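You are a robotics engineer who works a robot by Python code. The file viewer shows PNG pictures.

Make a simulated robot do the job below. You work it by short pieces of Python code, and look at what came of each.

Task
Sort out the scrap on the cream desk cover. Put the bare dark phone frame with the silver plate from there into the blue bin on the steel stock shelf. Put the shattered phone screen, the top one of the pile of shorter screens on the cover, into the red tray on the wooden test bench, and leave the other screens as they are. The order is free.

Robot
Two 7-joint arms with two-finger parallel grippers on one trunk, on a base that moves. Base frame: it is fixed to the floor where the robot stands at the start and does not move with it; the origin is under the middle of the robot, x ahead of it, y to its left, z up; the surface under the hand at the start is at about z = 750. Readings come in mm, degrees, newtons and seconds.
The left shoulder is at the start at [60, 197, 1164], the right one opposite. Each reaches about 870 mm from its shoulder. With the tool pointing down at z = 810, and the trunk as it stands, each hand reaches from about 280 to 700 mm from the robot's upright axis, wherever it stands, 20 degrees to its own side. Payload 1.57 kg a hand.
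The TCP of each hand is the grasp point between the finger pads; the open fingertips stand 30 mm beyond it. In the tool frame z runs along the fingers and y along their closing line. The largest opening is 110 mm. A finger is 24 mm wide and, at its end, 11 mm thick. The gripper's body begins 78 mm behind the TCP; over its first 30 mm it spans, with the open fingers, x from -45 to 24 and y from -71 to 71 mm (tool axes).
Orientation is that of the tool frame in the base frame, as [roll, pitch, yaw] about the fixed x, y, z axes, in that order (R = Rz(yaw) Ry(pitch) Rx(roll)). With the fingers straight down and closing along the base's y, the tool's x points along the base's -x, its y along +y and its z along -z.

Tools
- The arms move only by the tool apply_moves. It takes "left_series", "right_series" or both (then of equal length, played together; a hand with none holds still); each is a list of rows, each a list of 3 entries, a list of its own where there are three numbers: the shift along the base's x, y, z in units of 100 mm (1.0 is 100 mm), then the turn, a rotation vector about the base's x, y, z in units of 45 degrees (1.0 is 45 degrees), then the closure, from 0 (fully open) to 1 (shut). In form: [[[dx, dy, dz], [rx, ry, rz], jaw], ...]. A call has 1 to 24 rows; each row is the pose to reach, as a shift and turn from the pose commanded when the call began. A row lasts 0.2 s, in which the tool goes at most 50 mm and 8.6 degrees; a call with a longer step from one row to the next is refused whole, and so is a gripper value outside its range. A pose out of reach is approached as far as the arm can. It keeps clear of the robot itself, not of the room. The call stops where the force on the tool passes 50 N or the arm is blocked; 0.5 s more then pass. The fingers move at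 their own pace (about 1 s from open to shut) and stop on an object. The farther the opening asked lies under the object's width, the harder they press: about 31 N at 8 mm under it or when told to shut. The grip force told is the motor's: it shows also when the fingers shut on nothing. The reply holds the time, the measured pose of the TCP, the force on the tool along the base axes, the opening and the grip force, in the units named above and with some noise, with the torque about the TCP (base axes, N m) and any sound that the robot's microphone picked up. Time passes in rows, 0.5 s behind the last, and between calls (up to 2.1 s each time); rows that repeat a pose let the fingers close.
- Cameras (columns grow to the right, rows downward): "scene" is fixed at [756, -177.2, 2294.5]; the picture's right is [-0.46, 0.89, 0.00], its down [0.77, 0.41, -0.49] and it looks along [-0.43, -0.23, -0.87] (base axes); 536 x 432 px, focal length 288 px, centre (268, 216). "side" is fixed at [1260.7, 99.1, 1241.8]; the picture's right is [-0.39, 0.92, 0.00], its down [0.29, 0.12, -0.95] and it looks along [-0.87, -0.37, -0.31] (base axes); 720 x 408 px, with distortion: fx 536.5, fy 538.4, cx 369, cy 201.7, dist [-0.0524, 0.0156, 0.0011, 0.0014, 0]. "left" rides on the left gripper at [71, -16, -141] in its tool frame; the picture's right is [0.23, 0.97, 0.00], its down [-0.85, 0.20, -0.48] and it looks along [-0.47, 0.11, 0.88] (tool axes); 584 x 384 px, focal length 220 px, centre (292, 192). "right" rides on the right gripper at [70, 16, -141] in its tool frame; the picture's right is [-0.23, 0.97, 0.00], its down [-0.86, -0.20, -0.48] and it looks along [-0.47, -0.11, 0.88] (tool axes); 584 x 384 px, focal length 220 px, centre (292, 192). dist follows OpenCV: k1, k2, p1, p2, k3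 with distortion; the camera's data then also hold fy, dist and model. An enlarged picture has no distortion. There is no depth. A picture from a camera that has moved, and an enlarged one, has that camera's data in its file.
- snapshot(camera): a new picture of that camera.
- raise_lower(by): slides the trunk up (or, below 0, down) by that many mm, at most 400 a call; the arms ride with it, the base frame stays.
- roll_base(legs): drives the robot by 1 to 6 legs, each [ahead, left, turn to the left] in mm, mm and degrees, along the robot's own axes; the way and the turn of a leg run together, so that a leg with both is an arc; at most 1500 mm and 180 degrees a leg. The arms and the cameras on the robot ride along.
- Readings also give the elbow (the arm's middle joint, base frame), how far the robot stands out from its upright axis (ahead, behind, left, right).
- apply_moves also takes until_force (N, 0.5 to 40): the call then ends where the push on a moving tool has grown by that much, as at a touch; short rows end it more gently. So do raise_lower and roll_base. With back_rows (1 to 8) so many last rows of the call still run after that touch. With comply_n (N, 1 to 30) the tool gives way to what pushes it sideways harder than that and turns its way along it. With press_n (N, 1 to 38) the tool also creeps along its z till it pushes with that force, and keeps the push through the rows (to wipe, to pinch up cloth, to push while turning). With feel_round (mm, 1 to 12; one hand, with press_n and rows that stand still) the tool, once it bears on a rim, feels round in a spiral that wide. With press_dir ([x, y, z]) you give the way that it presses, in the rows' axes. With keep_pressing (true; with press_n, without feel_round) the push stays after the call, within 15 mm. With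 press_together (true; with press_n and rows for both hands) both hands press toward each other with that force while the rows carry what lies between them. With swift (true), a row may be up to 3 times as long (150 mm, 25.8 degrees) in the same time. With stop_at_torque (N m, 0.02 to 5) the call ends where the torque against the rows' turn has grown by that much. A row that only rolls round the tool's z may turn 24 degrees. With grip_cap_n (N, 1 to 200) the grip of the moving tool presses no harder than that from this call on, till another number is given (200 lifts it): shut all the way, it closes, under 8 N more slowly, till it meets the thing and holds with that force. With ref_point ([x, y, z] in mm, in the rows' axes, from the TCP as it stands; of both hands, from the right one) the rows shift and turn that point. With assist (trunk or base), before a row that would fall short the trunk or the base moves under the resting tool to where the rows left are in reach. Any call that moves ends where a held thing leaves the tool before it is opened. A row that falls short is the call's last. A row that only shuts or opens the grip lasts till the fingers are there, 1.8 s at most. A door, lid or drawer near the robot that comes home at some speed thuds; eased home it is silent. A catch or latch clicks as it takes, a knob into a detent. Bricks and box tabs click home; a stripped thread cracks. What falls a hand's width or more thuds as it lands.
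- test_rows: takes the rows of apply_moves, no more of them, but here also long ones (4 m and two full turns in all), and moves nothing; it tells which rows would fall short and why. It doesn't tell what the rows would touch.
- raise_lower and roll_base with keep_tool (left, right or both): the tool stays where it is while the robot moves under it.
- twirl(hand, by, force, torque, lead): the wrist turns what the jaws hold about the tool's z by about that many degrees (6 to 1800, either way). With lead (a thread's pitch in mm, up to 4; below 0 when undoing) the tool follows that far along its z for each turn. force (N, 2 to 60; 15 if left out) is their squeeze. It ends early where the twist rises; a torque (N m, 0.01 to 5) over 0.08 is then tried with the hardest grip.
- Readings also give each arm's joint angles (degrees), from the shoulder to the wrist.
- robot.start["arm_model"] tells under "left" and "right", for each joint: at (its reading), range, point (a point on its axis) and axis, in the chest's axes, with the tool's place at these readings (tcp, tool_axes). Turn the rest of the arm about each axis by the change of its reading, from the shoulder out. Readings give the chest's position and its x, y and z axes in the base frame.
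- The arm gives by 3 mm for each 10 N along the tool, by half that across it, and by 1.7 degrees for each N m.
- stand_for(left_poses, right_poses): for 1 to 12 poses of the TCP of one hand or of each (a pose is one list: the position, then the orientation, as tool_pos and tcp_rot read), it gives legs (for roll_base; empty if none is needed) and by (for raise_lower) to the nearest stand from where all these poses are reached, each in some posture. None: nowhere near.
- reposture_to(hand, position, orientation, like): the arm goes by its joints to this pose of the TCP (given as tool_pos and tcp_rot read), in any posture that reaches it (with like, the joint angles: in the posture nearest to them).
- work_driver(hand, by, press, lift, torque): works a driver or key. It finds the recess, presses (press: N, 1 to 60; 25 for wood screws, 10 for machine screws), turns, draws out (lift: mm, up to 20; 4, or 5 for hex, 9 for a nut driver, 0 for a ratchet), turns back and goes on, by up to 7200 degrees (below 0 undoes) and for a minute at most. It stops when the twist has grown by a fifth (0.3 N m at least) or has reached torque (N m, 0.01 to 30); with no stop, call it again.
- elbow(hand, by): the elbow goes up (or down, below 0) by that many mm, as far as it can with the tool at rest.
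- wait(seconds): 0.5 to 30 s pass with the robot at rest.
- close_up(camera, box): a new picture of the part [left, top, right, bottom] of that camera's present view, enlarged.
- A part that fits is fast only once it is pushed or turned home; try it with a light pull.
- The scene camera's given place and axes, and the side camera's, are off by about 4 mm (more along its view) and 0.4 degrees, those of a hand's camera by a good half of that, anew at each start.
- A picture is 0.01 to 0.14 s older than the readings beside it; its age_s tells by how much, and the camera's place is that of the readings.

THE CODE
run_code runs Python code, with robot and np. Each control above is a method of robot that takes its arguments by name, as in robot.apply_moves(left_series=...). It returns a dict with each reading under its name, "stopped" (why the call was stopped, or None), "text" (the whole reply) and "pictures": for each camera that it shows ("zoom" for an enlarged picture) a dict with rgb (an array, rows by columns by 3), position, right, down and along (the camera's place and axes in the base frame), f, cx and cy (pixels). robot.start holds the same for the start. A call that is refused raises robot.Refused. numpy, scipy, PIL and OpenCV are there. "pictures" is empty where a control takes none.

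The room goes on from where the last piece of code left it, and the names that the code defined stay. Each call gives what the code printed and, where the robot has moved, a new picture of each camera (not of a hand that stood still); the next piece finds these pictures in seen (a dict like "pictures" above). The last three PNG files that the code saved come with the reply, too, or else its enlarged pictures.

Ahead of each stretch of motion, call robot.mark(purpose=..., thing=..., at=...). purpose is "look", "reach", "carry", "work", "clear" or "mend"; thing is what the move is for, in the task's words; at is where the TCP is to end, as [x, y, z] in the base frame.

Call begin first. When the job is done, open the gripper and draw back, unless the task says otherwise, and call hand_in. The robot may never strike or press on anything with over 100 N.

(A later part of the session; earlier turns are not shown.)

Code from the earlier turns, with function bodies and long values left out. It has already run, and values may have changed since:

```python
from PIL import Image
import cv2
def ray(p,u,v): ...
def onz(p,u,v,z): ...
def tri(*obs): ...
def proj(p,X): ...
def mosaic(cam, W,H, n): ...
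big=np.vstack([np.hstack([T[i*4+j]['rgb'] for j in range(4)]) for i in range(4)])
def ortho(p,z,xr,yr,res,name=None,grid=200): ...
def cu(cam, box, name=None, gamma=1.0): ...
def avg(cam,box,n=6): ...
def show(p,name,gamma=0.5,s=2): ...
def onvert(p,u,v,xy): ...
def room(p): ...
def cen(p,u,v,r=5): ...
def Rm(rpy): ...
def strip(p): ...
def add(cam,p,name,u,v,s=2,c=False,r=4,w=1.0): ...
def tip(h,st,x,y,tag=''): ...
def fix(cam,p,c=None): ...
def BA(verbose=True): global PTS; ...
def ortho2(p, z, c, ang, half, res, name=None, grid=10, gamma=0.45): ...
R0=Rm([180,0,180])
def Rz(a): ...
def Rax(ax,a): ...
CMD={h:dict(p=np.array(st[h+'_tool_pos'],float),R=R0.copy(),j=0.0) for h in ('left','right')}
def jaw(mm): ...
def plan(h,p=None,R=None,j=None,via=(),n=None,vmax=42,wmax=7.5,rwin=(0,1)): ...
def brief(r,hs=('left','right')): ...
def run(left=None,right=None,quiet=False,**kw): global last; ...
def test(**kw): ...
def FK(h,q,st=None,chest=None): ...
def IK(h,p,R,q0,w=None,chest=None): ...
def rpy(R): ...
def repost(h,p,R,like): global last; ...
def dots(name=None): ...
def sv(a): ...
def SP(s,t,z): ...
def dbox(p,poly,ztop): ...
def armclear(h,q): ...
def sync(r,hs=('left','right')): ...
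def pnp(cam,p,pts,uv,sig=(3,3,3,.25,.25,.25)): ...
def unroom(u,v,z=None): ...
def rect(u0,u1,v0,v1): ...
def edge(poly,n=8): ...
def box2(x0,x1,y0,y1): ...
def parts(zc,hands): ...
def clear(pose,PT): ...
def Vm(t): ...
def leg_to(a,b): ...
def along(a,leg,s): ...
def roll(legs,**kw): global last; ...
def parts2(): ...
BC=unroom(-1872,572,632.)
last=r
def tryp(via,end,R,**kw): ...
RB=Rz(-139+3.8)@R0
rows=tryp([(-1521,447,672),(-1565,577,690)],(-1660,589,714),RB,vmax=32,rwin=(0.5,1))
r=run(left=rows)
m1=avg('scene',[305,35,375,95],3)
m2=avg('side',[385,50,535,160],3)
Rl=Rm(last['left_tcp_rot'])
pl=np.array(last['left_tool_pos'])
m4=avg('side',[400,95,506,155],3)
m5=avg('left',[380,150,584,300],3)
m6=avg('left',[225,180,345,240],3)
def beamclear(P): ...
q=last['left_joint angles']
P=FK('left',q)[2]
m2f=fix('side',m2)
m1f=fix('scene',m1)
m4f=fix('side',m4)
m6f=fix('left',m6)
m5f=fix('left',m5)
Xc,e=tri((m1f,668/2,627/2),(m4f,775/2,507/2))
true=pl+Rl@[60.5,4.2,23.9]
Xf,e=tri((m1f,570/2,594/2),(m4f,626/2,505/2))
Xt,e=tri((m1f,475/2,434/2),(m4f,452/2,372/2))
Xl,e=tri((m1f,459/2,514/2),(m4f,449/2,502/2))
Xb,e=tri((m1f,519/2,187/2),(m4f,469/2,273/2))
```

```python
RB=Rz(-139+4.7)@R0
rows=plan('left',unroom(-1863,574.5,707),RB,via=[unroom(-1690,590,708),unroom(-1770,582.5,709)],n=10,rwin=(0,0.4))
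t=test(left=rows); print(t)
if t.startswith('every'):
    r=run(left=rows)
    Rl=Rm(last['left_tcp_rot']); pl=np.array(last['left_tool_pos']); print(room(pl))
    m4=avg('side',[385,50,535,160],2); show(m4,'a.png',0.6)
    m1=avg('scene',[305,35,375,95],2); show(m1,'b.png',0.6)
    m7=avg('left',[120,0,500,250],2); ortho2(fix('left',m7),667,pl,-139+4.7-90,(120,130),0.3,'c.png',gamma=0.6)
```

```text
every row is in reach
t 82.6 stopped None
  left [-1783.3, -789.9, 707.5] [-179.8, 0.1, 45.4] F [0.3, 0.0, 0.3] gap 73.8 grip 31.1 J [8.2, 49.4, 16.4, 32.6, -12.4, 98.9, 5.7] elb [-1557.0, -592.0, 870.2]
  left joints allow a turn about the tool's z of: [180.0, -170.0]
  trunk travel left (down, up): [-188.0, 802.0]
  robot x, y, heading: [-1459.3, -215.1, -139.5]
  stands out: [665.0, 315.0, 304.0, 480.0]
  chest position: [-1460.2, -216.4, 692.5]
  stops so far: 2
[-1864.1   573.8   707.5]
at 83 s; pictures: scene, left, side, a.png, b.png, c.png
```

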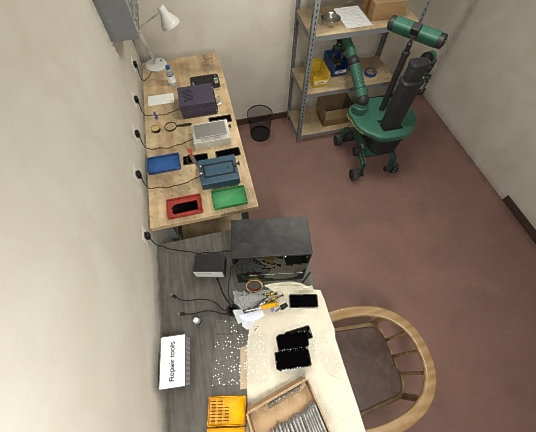

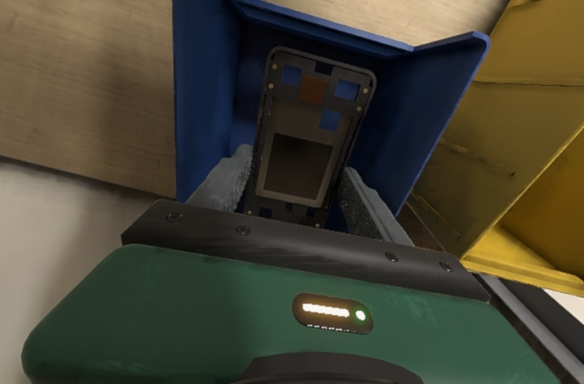

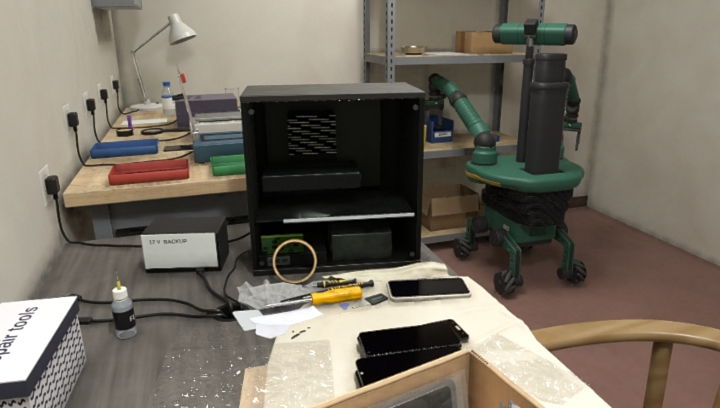

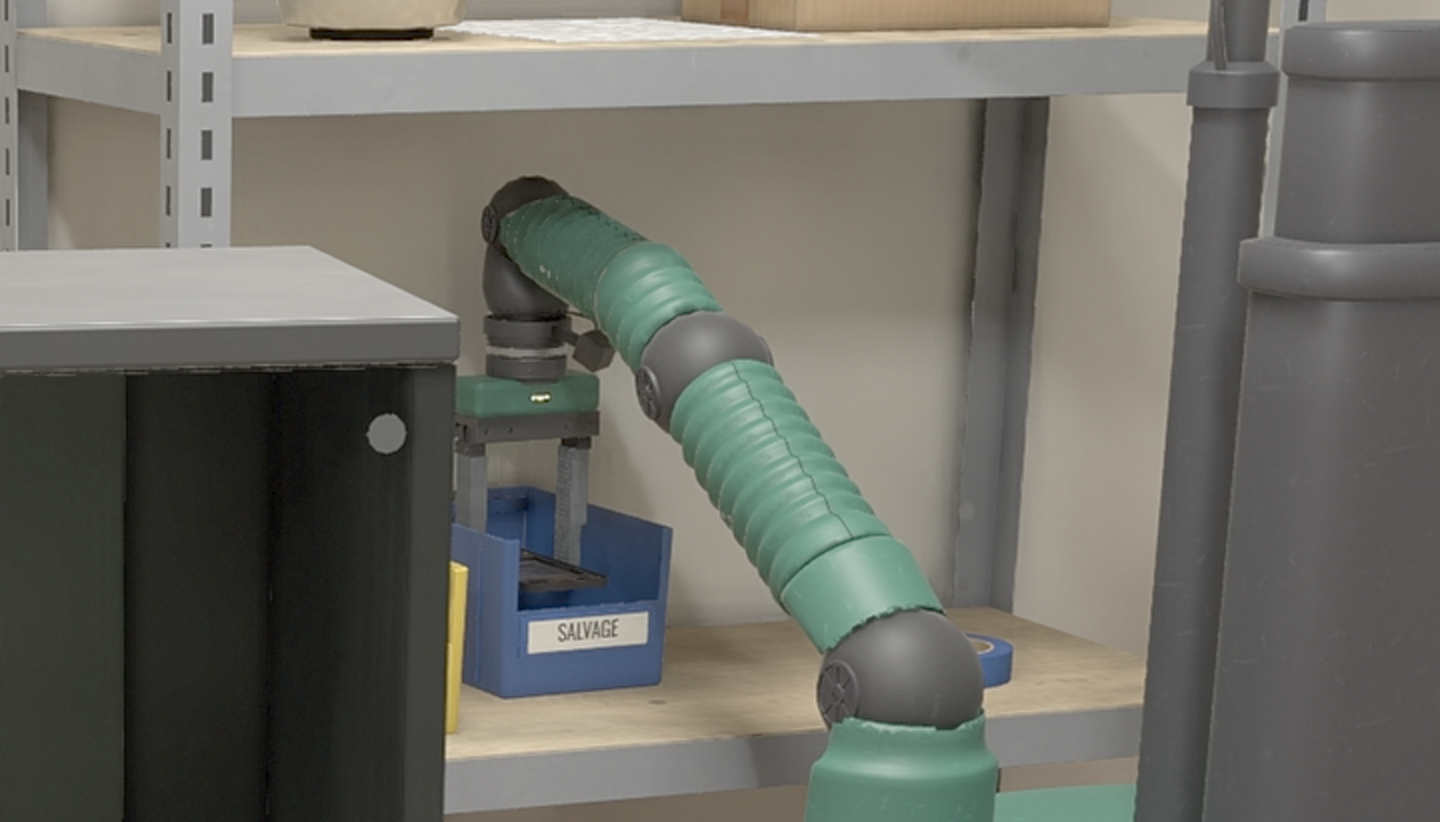

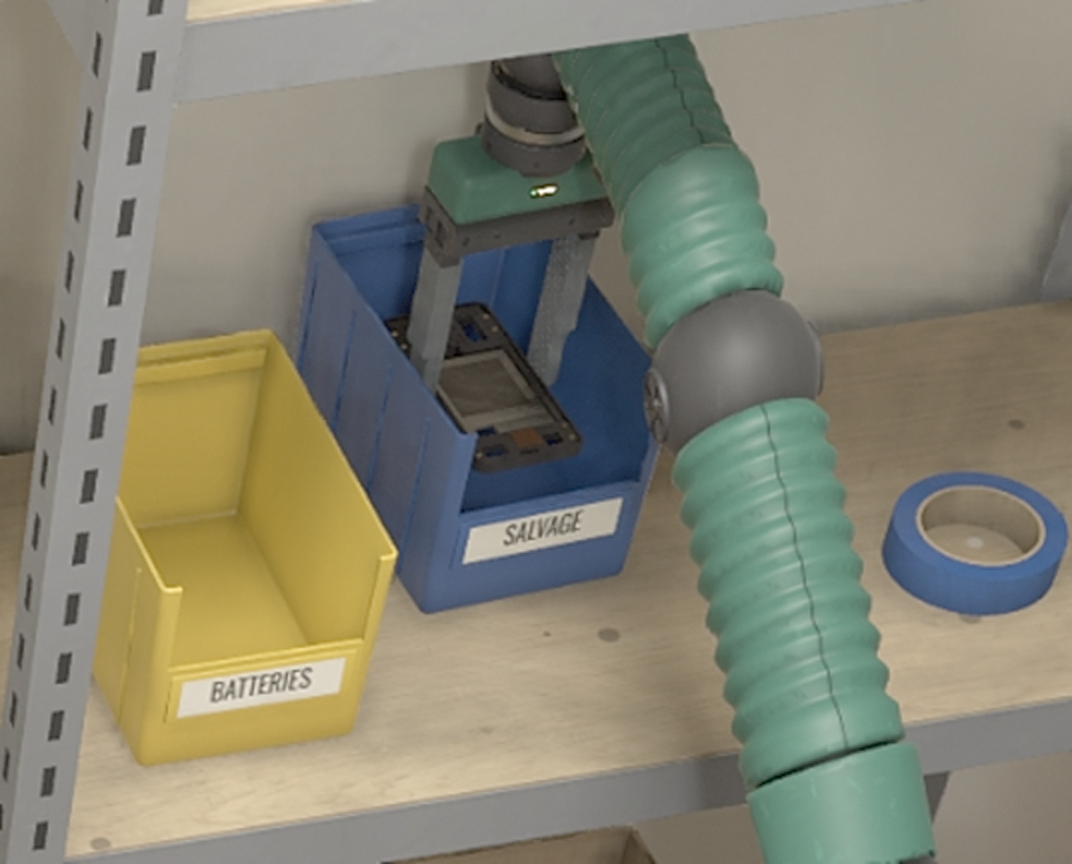

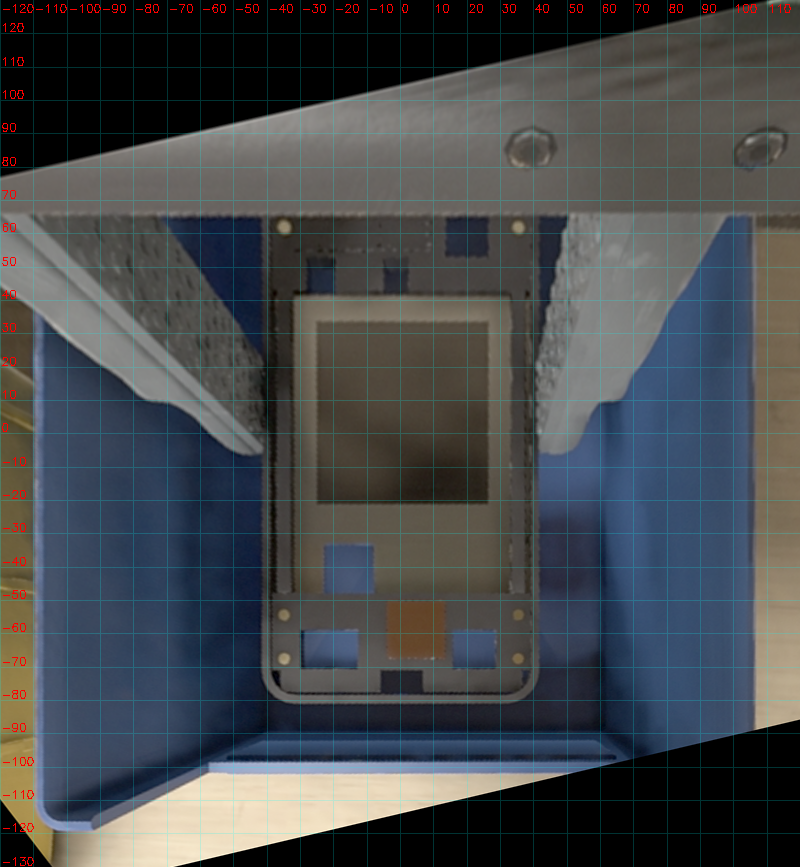

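```python
fw=sv(-139+4.7); rt=sv(-139+4.7-90)
c=CMD['left']['p']; tgt=c+3.5*rt+6*fw+[0,0,-62]
r=run(left=plan('left',tgt,via=[c+3.5*rt+4*fw+[0,0,-20]],n=6))
if not r['stopped']:
    r=run(left=[[[0,0,-0.025*i],[0,0,0],1.0] for i in range(1,11)],until_force=2.5)
print(room(np.array(r['left_tool_pos'])))
show(avg('side',[400,95,506,155],2),'a.png',0.6); show(avg('scene',[305,35,375,95],2),'b.png',0.6)
```

```text
t 84.3 stopped None
  left [-1790.8, -791.2, 645.0] [-179.8, 0.1, 45.4] F [0.1, 0.1, -0.2] gap 73.8 grip 31.0 J [9.5, 48.2, 16.1, 46.6, -11.8, 86.2, 7.2] elb [-1547.3, -594.1, 873.8]
  left joints allow a turn about the tool's z of: [190.0, -180.0]
  trunk travel left (down, up): [-188.0, 802.0]
  robot x, y, heading: [-1459.3, -215.1, -139.5]
  stands out: [671.0, 315.0, 304.0, 480.0]
  chest position: [-1460.2, -216.3, 692.5]
  stops so far: 2
t 86.3 stopped stopped in row 7 (left hand): the force on the tool changed by as much as was asked; the commanded pose now lies on the row's line, as far along as the tool got
  left [-1789.2, -791.5, 632.1] [-179.9, 0.1, 45.4] F [0.3, 0.0, 2.5] gap 73.8 grip 31.0 J [9.7, 48.1, 15.9, 49.1, -11.8, 83.9, 7.4] elb [-1546.5, -593.2, 877.0]
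  left joints allow a turn about the tool's z of: [190.0, -180.0]
  trunk travel left (down, up): [-188.0, 802.0]
  robot x, y, heading: [-1459.3, -215.1, -139.5]
  stands out: [671.0, 315.0, 304.0, 480.0]
  chest position: [-1460.1, -216.2, 692.5]
  stops so far: 2
  stopped in row 7 (left hand): the force on the tool changed by as much as was asked; the commanded pose now lies on the row's line, as far along as the tool got
[-1869.6   576.5   632.1]
at 86 s; pictures: scene, left, side, a.png, b.png
```

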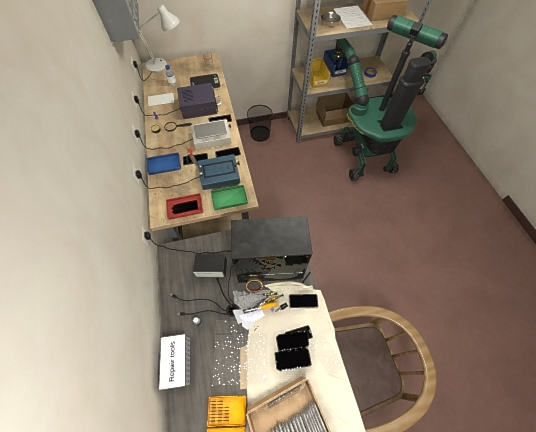

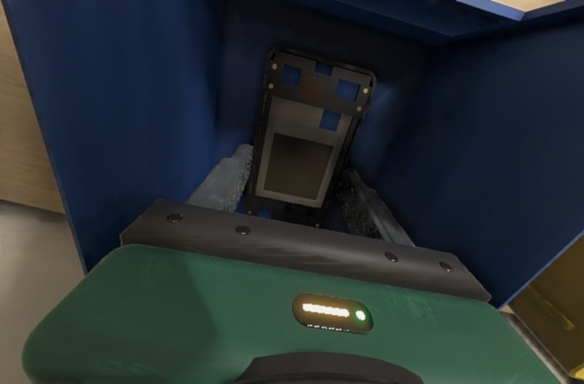

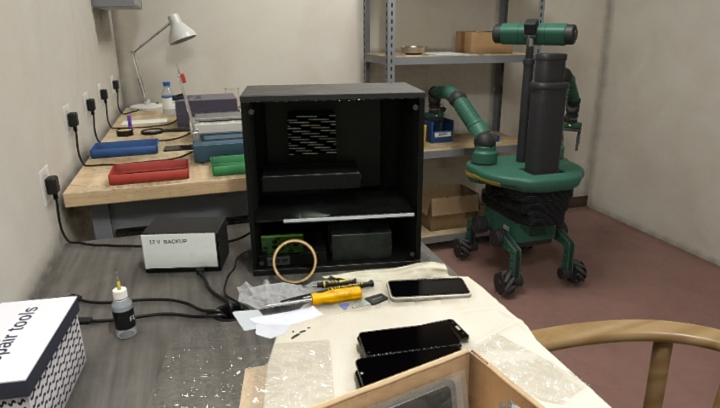

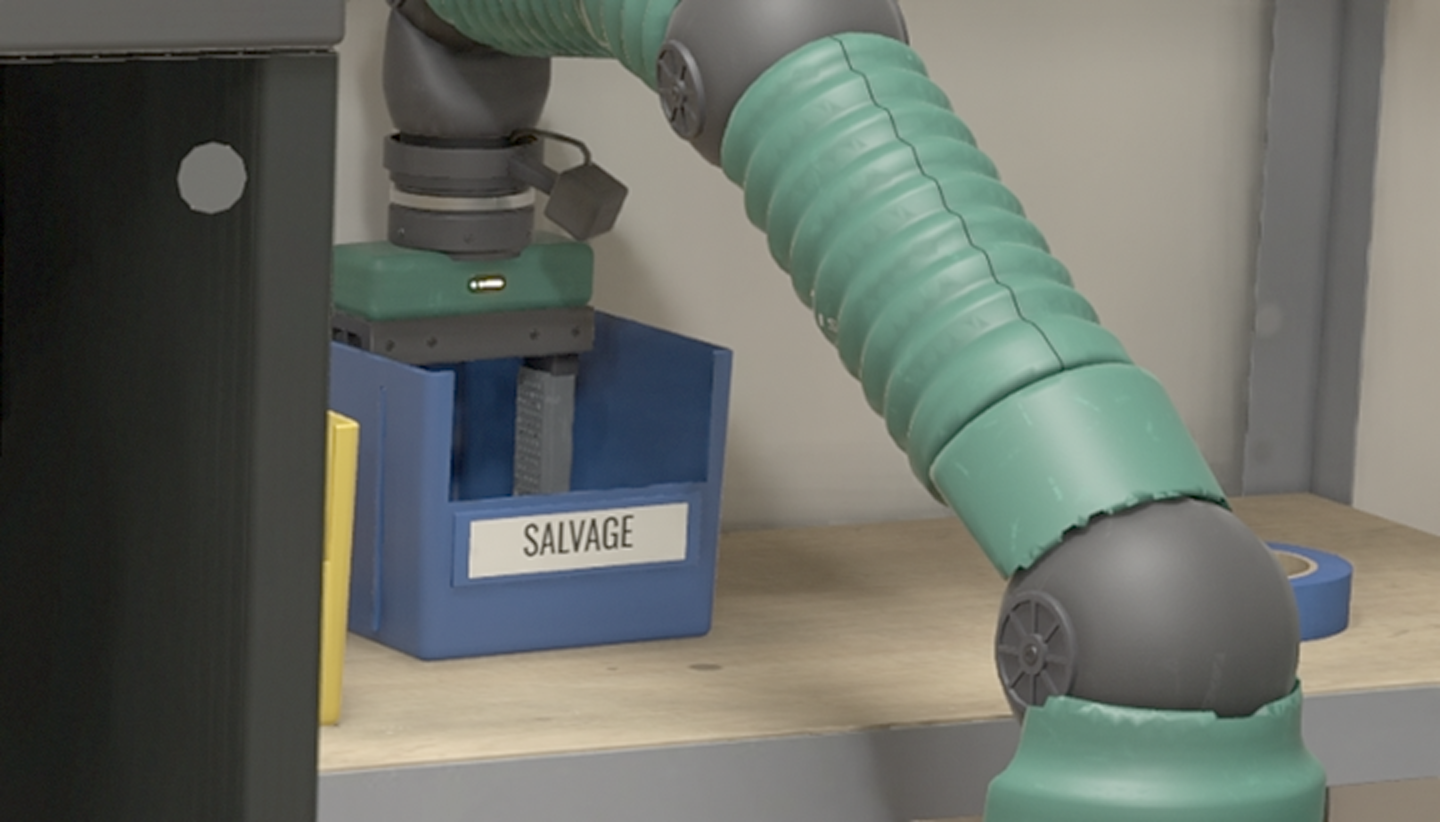

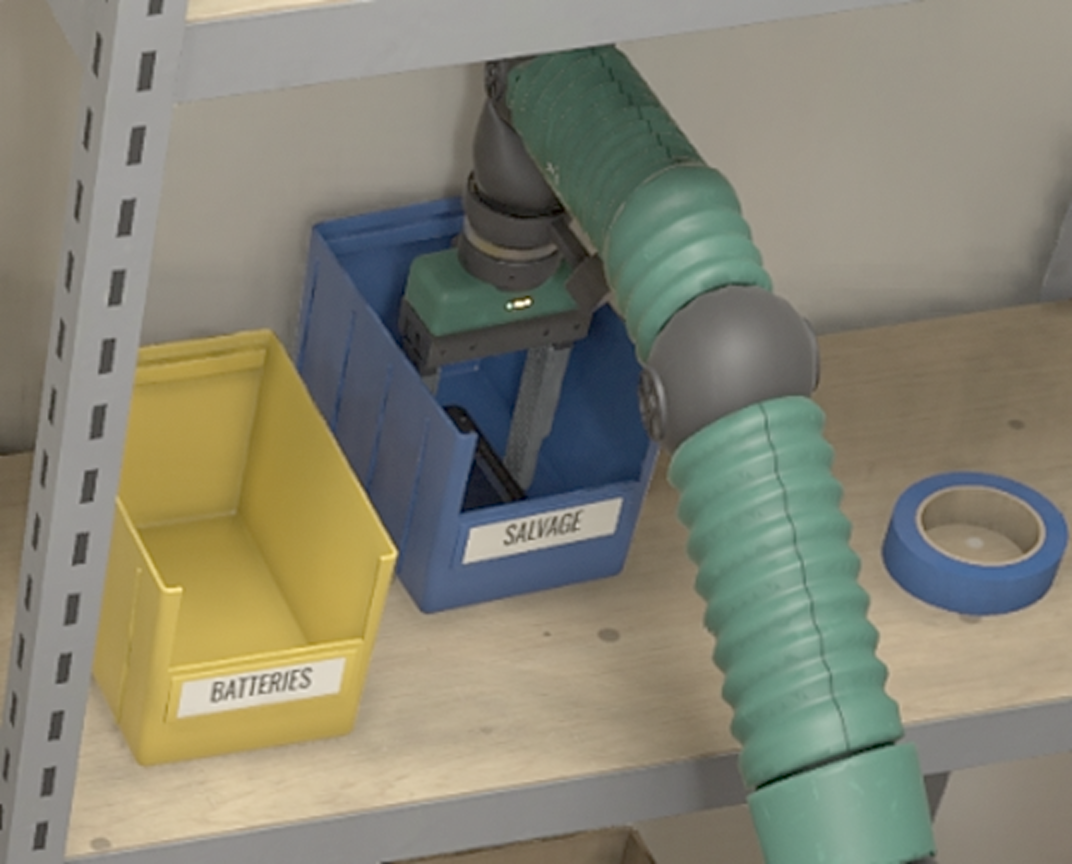

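```python
c=CMD['left']['p']; out=c-165*fw+[0,0,78]
robot.mark(purpose='clear',thing='bare dark phone frame with the silver plate',at=(out-230*sv(-139.5)).tolist())
r=run(left=[[[0,0,0],[0,0,0],jaw(82)]])
rows=plan('left',out,via=[c+[0,0,50],c-35*fw+[0,0,82]],n=10)
for x in rows: d=100*np.array(x[0]); print(round(-d@fw),round(d[2]))
t=test(left=rows); print(t)
if t.startswith('every') and r['left_finger_gap']>79:
    r=run(left=rows)
    show(avg('left',[150,60,450,260],3),'c.png',0.5)
    if not r['stopped']:
        r=roll([[-230.,0.,0.]])
show(avg('side',[400,95,506,155],2),'a.png',0.6); show(avg('scene',[305,35,375,95],2),'b.png',0.6)
```

```text
t 86.9 stopped None
  left [-1789.7, -791.4, 632.1] [-179.9, 0.0, 45.4] F [0.9, 0.1, 0.9] gap 82.1 grip 0.1 J [9.6, 48.3, 15.9, 48.8, -11.8, 84.1, 7.4] elb [-1548.7, -593.8, 874.8]
  left joints allow a turn about the tool's z of: [190.0, -180.0]
  trunk travel left (down, up): [-188.0, 802.0]
  robot x, y, heading: [-1459.3, -215.1, -139.5]
  stands out: [671.0, 315.0, 304.0, 480.0]
  chest position: [-1460.1, -216.2, 692.5]
  stops so far: 2
0 6
1 23
7 50
27 71
55 76
85 78
114 79
142 79
159 78
165 78
every row is in reach
t 89.2 stopped None
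  left [-1673.7, -674.2, 710.3] [179.9, 0.0, 45.6] F [0.4, -0.2, 0.3] gap 82.1 grip 0.0 J [16.7, 10.6, 17.2, 93.3, -3.2, 76.4, 6.1] elb [-1434.4, -476.2, 991.9]
  left joints allow a turn about the tool's z of: [180.0, -170.0]
  trunk travel left (down, up): [-188.0, 802.0]
  robot x, y, heading: [-1459.3, -215.1, -139.5]
  stands out: [506.0, 315.0, 304.0, 480.0]
  chest position: [-1459.8, -215.9, 692.5]
  stops so far: 2
t 91.1 stopped None
  left [-1499.1, -524.4, 711.4] [-180.0, 0.0, 45.6] F [-0.1, 0.1, 0.0] gap 82.1 grip 0.0 J [16.6, 10.9, 17.2, 92.9, -3.3, 76.7, 6.1] elb [-1260.7, -327.7, 991.6]
  right [-1723.0, 118.7, 610.1] [179.8, -0.1, -8.5] F [-0.1, 0.6, 0.8] gap 78.5 grip 0.1 J [21.2, -7.5, -32.9, 131.7, -4.7, 54.7, -2.2] elb [-1456.4, 65.9, 1005.4]
  trunk travel left (down, up): [-188.0, 802.0]
  robot x, y, heading: [-1282.4, -66.0, -139.9]
  stands out: [507.0, 329.0, 304.0, 480.0]
  chest position: [-1285.9, -66.0, 692.1]
  stops so far: 2
at 91 s; pictures: scene, right, left, side, c.png, a.png, b.png
```

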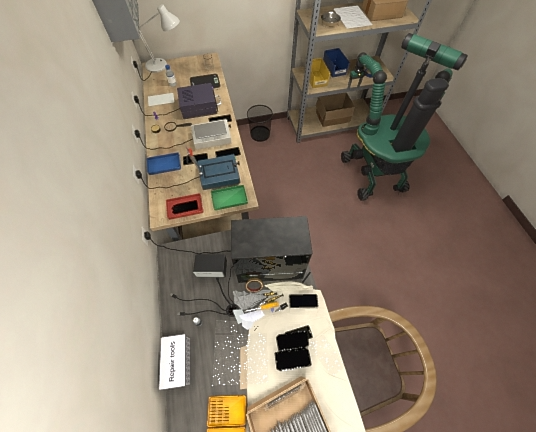

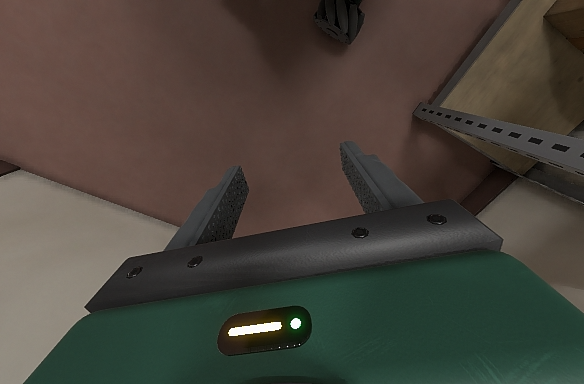

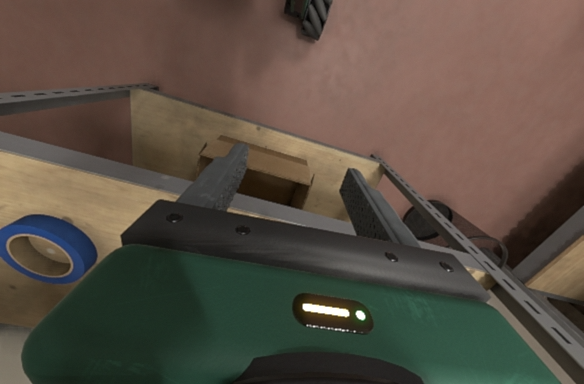

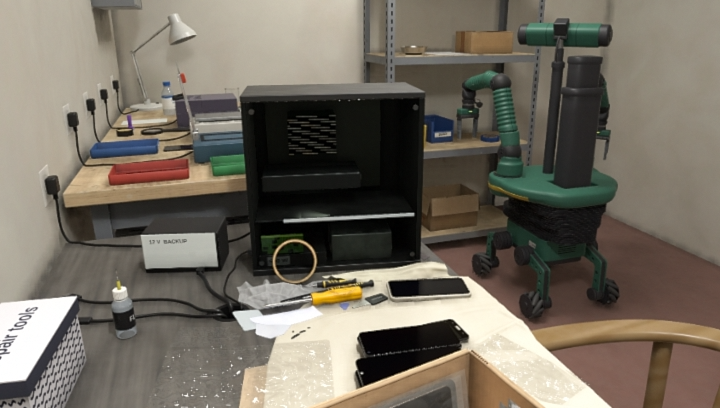

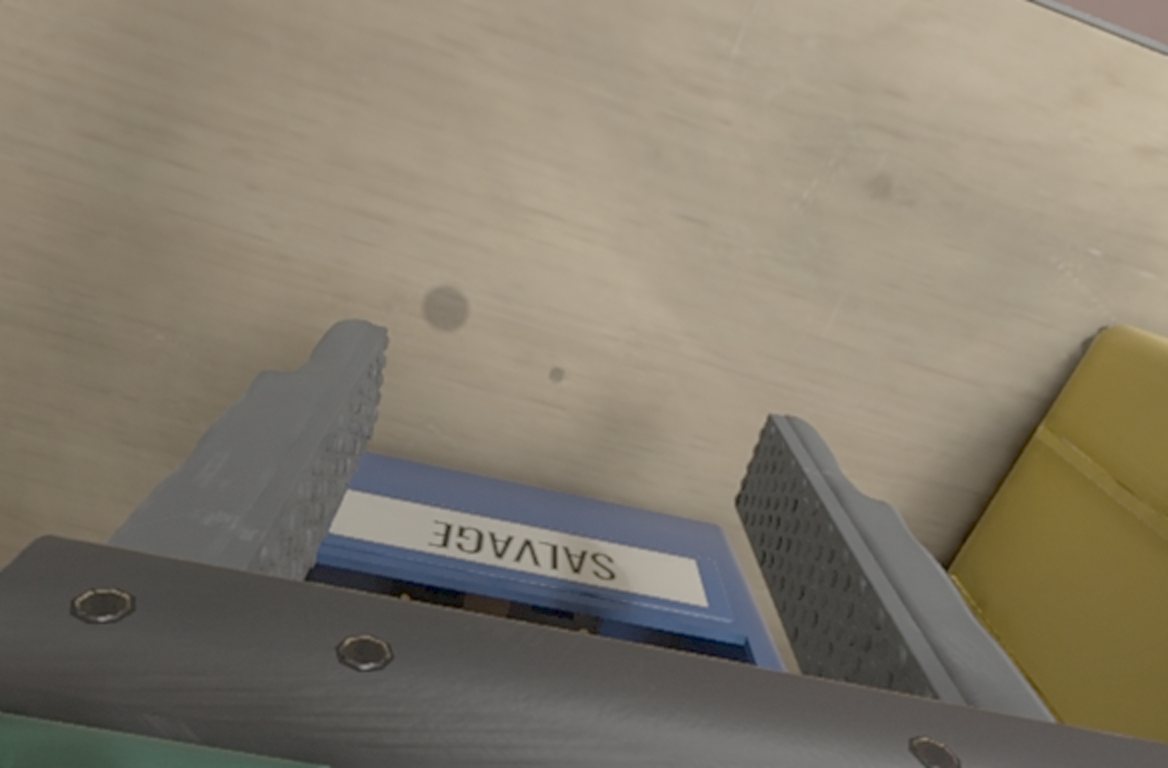

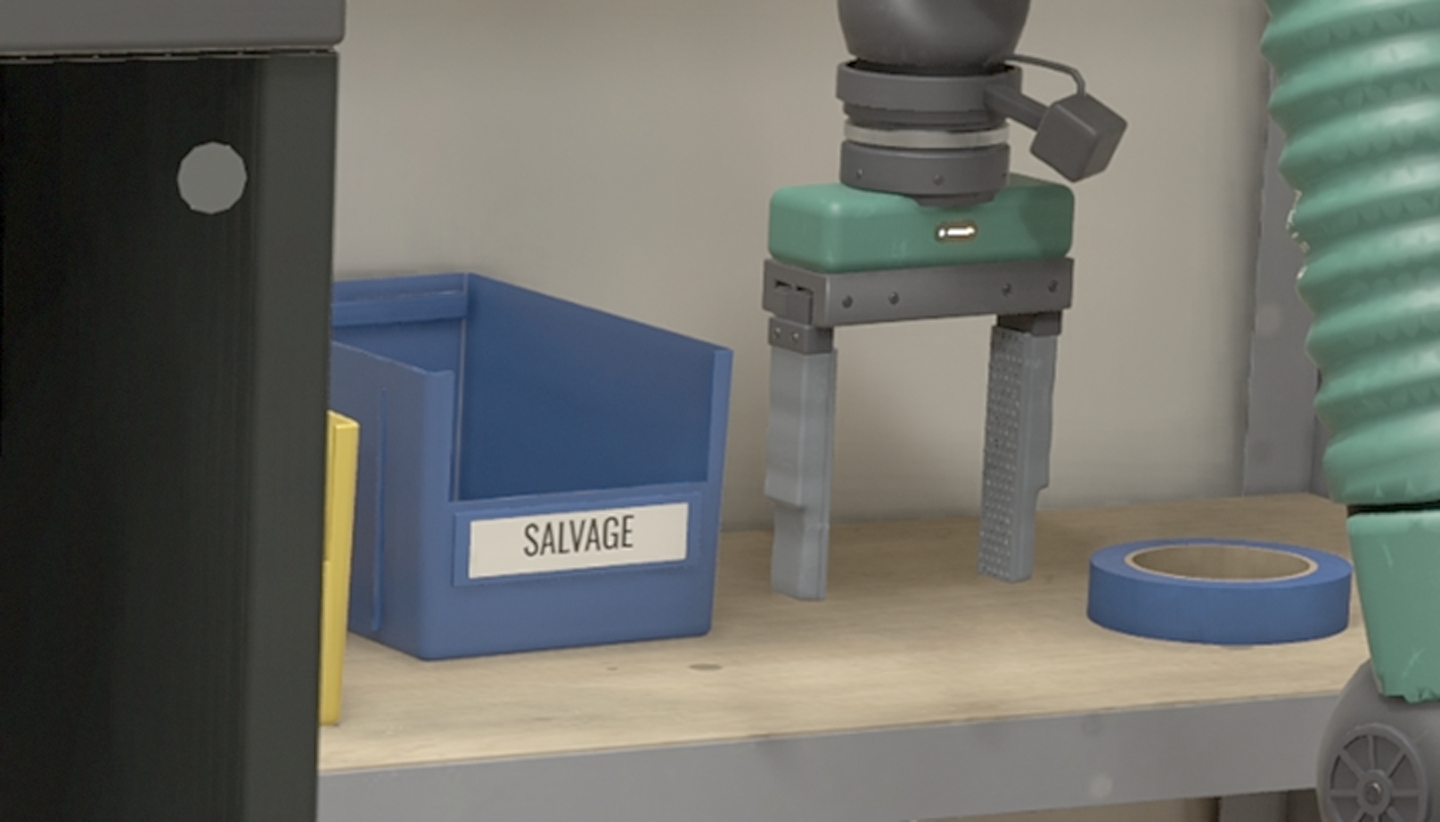

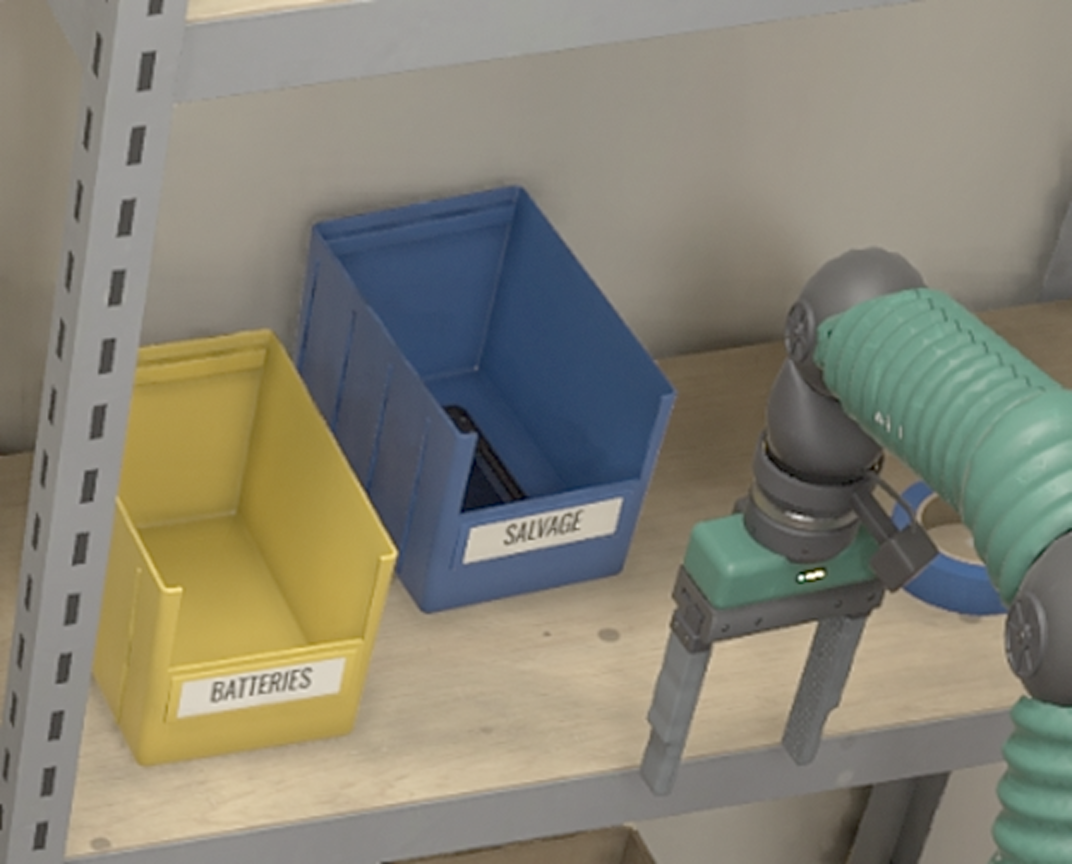

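```python
T2=mosaic('scene',536,432,4)
big2=np.vstack([np.hstack([T2[i*4+j]['rgb'] for j in range(4)]) for i in range(4)])
df=np.abs(cv2.GaussianBlur(big2,(0,0),1).astype(float)-cv2.GaussianBlur(big,(0,0),1)).max(2)
ov=big2.copy(); ov[df>35]=[255,0,255]
Image.fromarray(cv2.resize(ov,None,fx=0.6,fy=0.6,interpolation=cv2.INTER_AREA)).save('a.png')
show(avg('scene',[270,312,324,374],3),'b.png',0.45)
show(avg('scene',[155,180,225,232],2),'c.png',0.7)
```

```text
at 91 s; pictures: a.png, b.png, c.png
```

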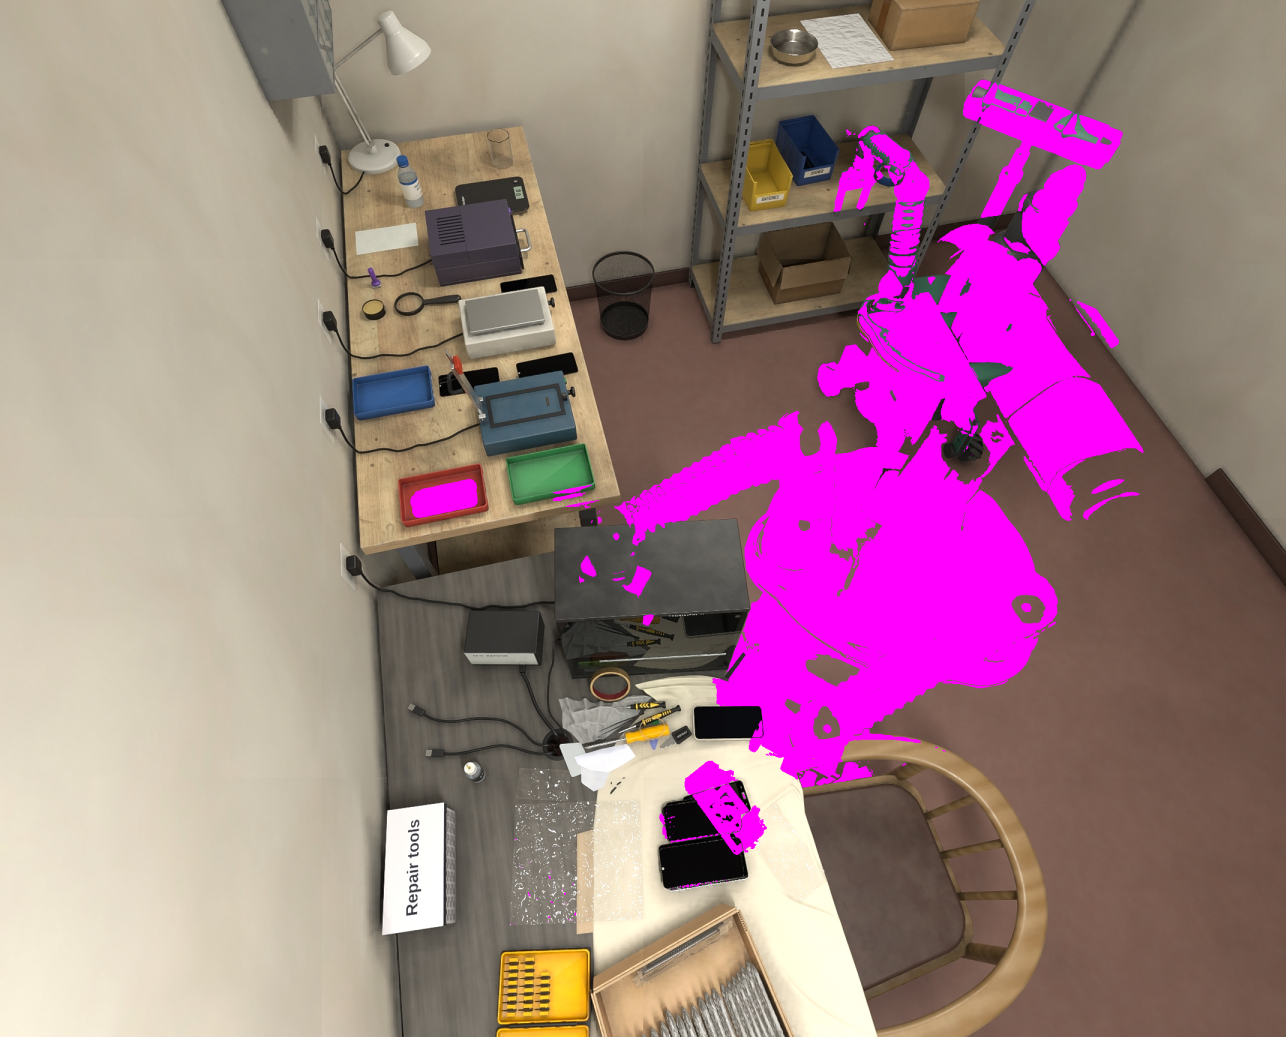

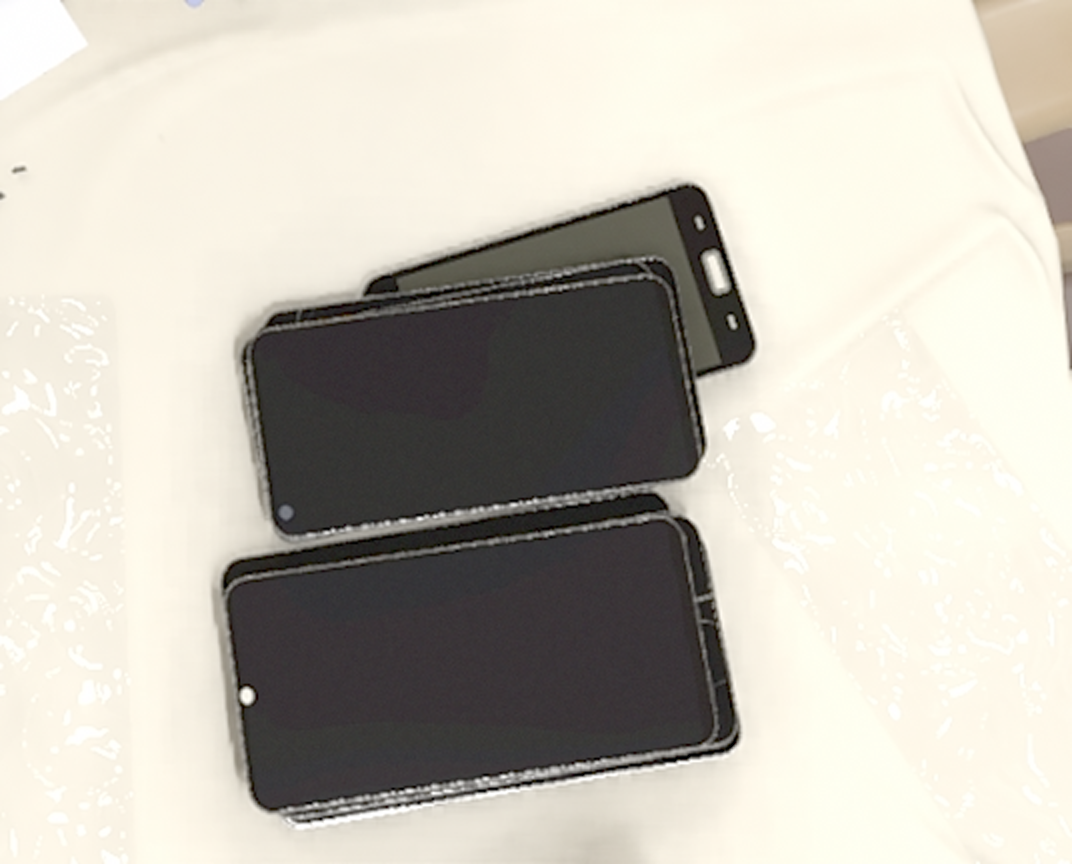

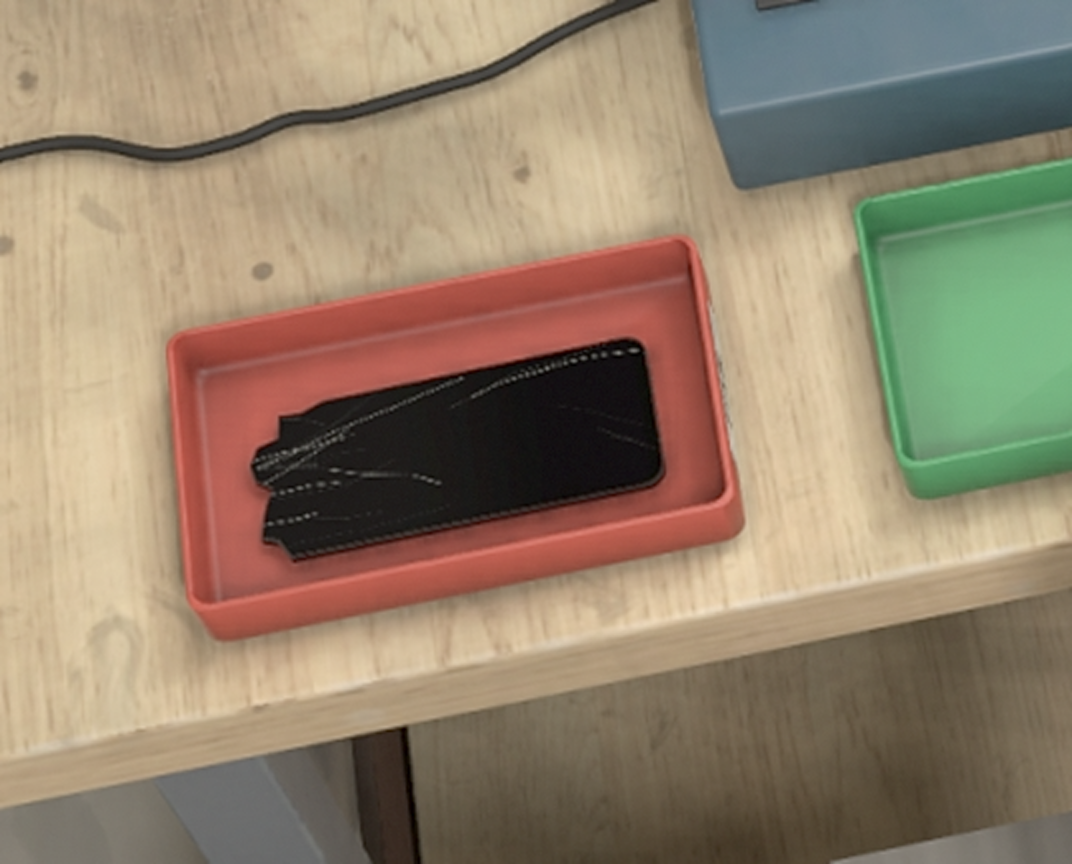

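Request:
hand_in()

```text
Handed in.
```

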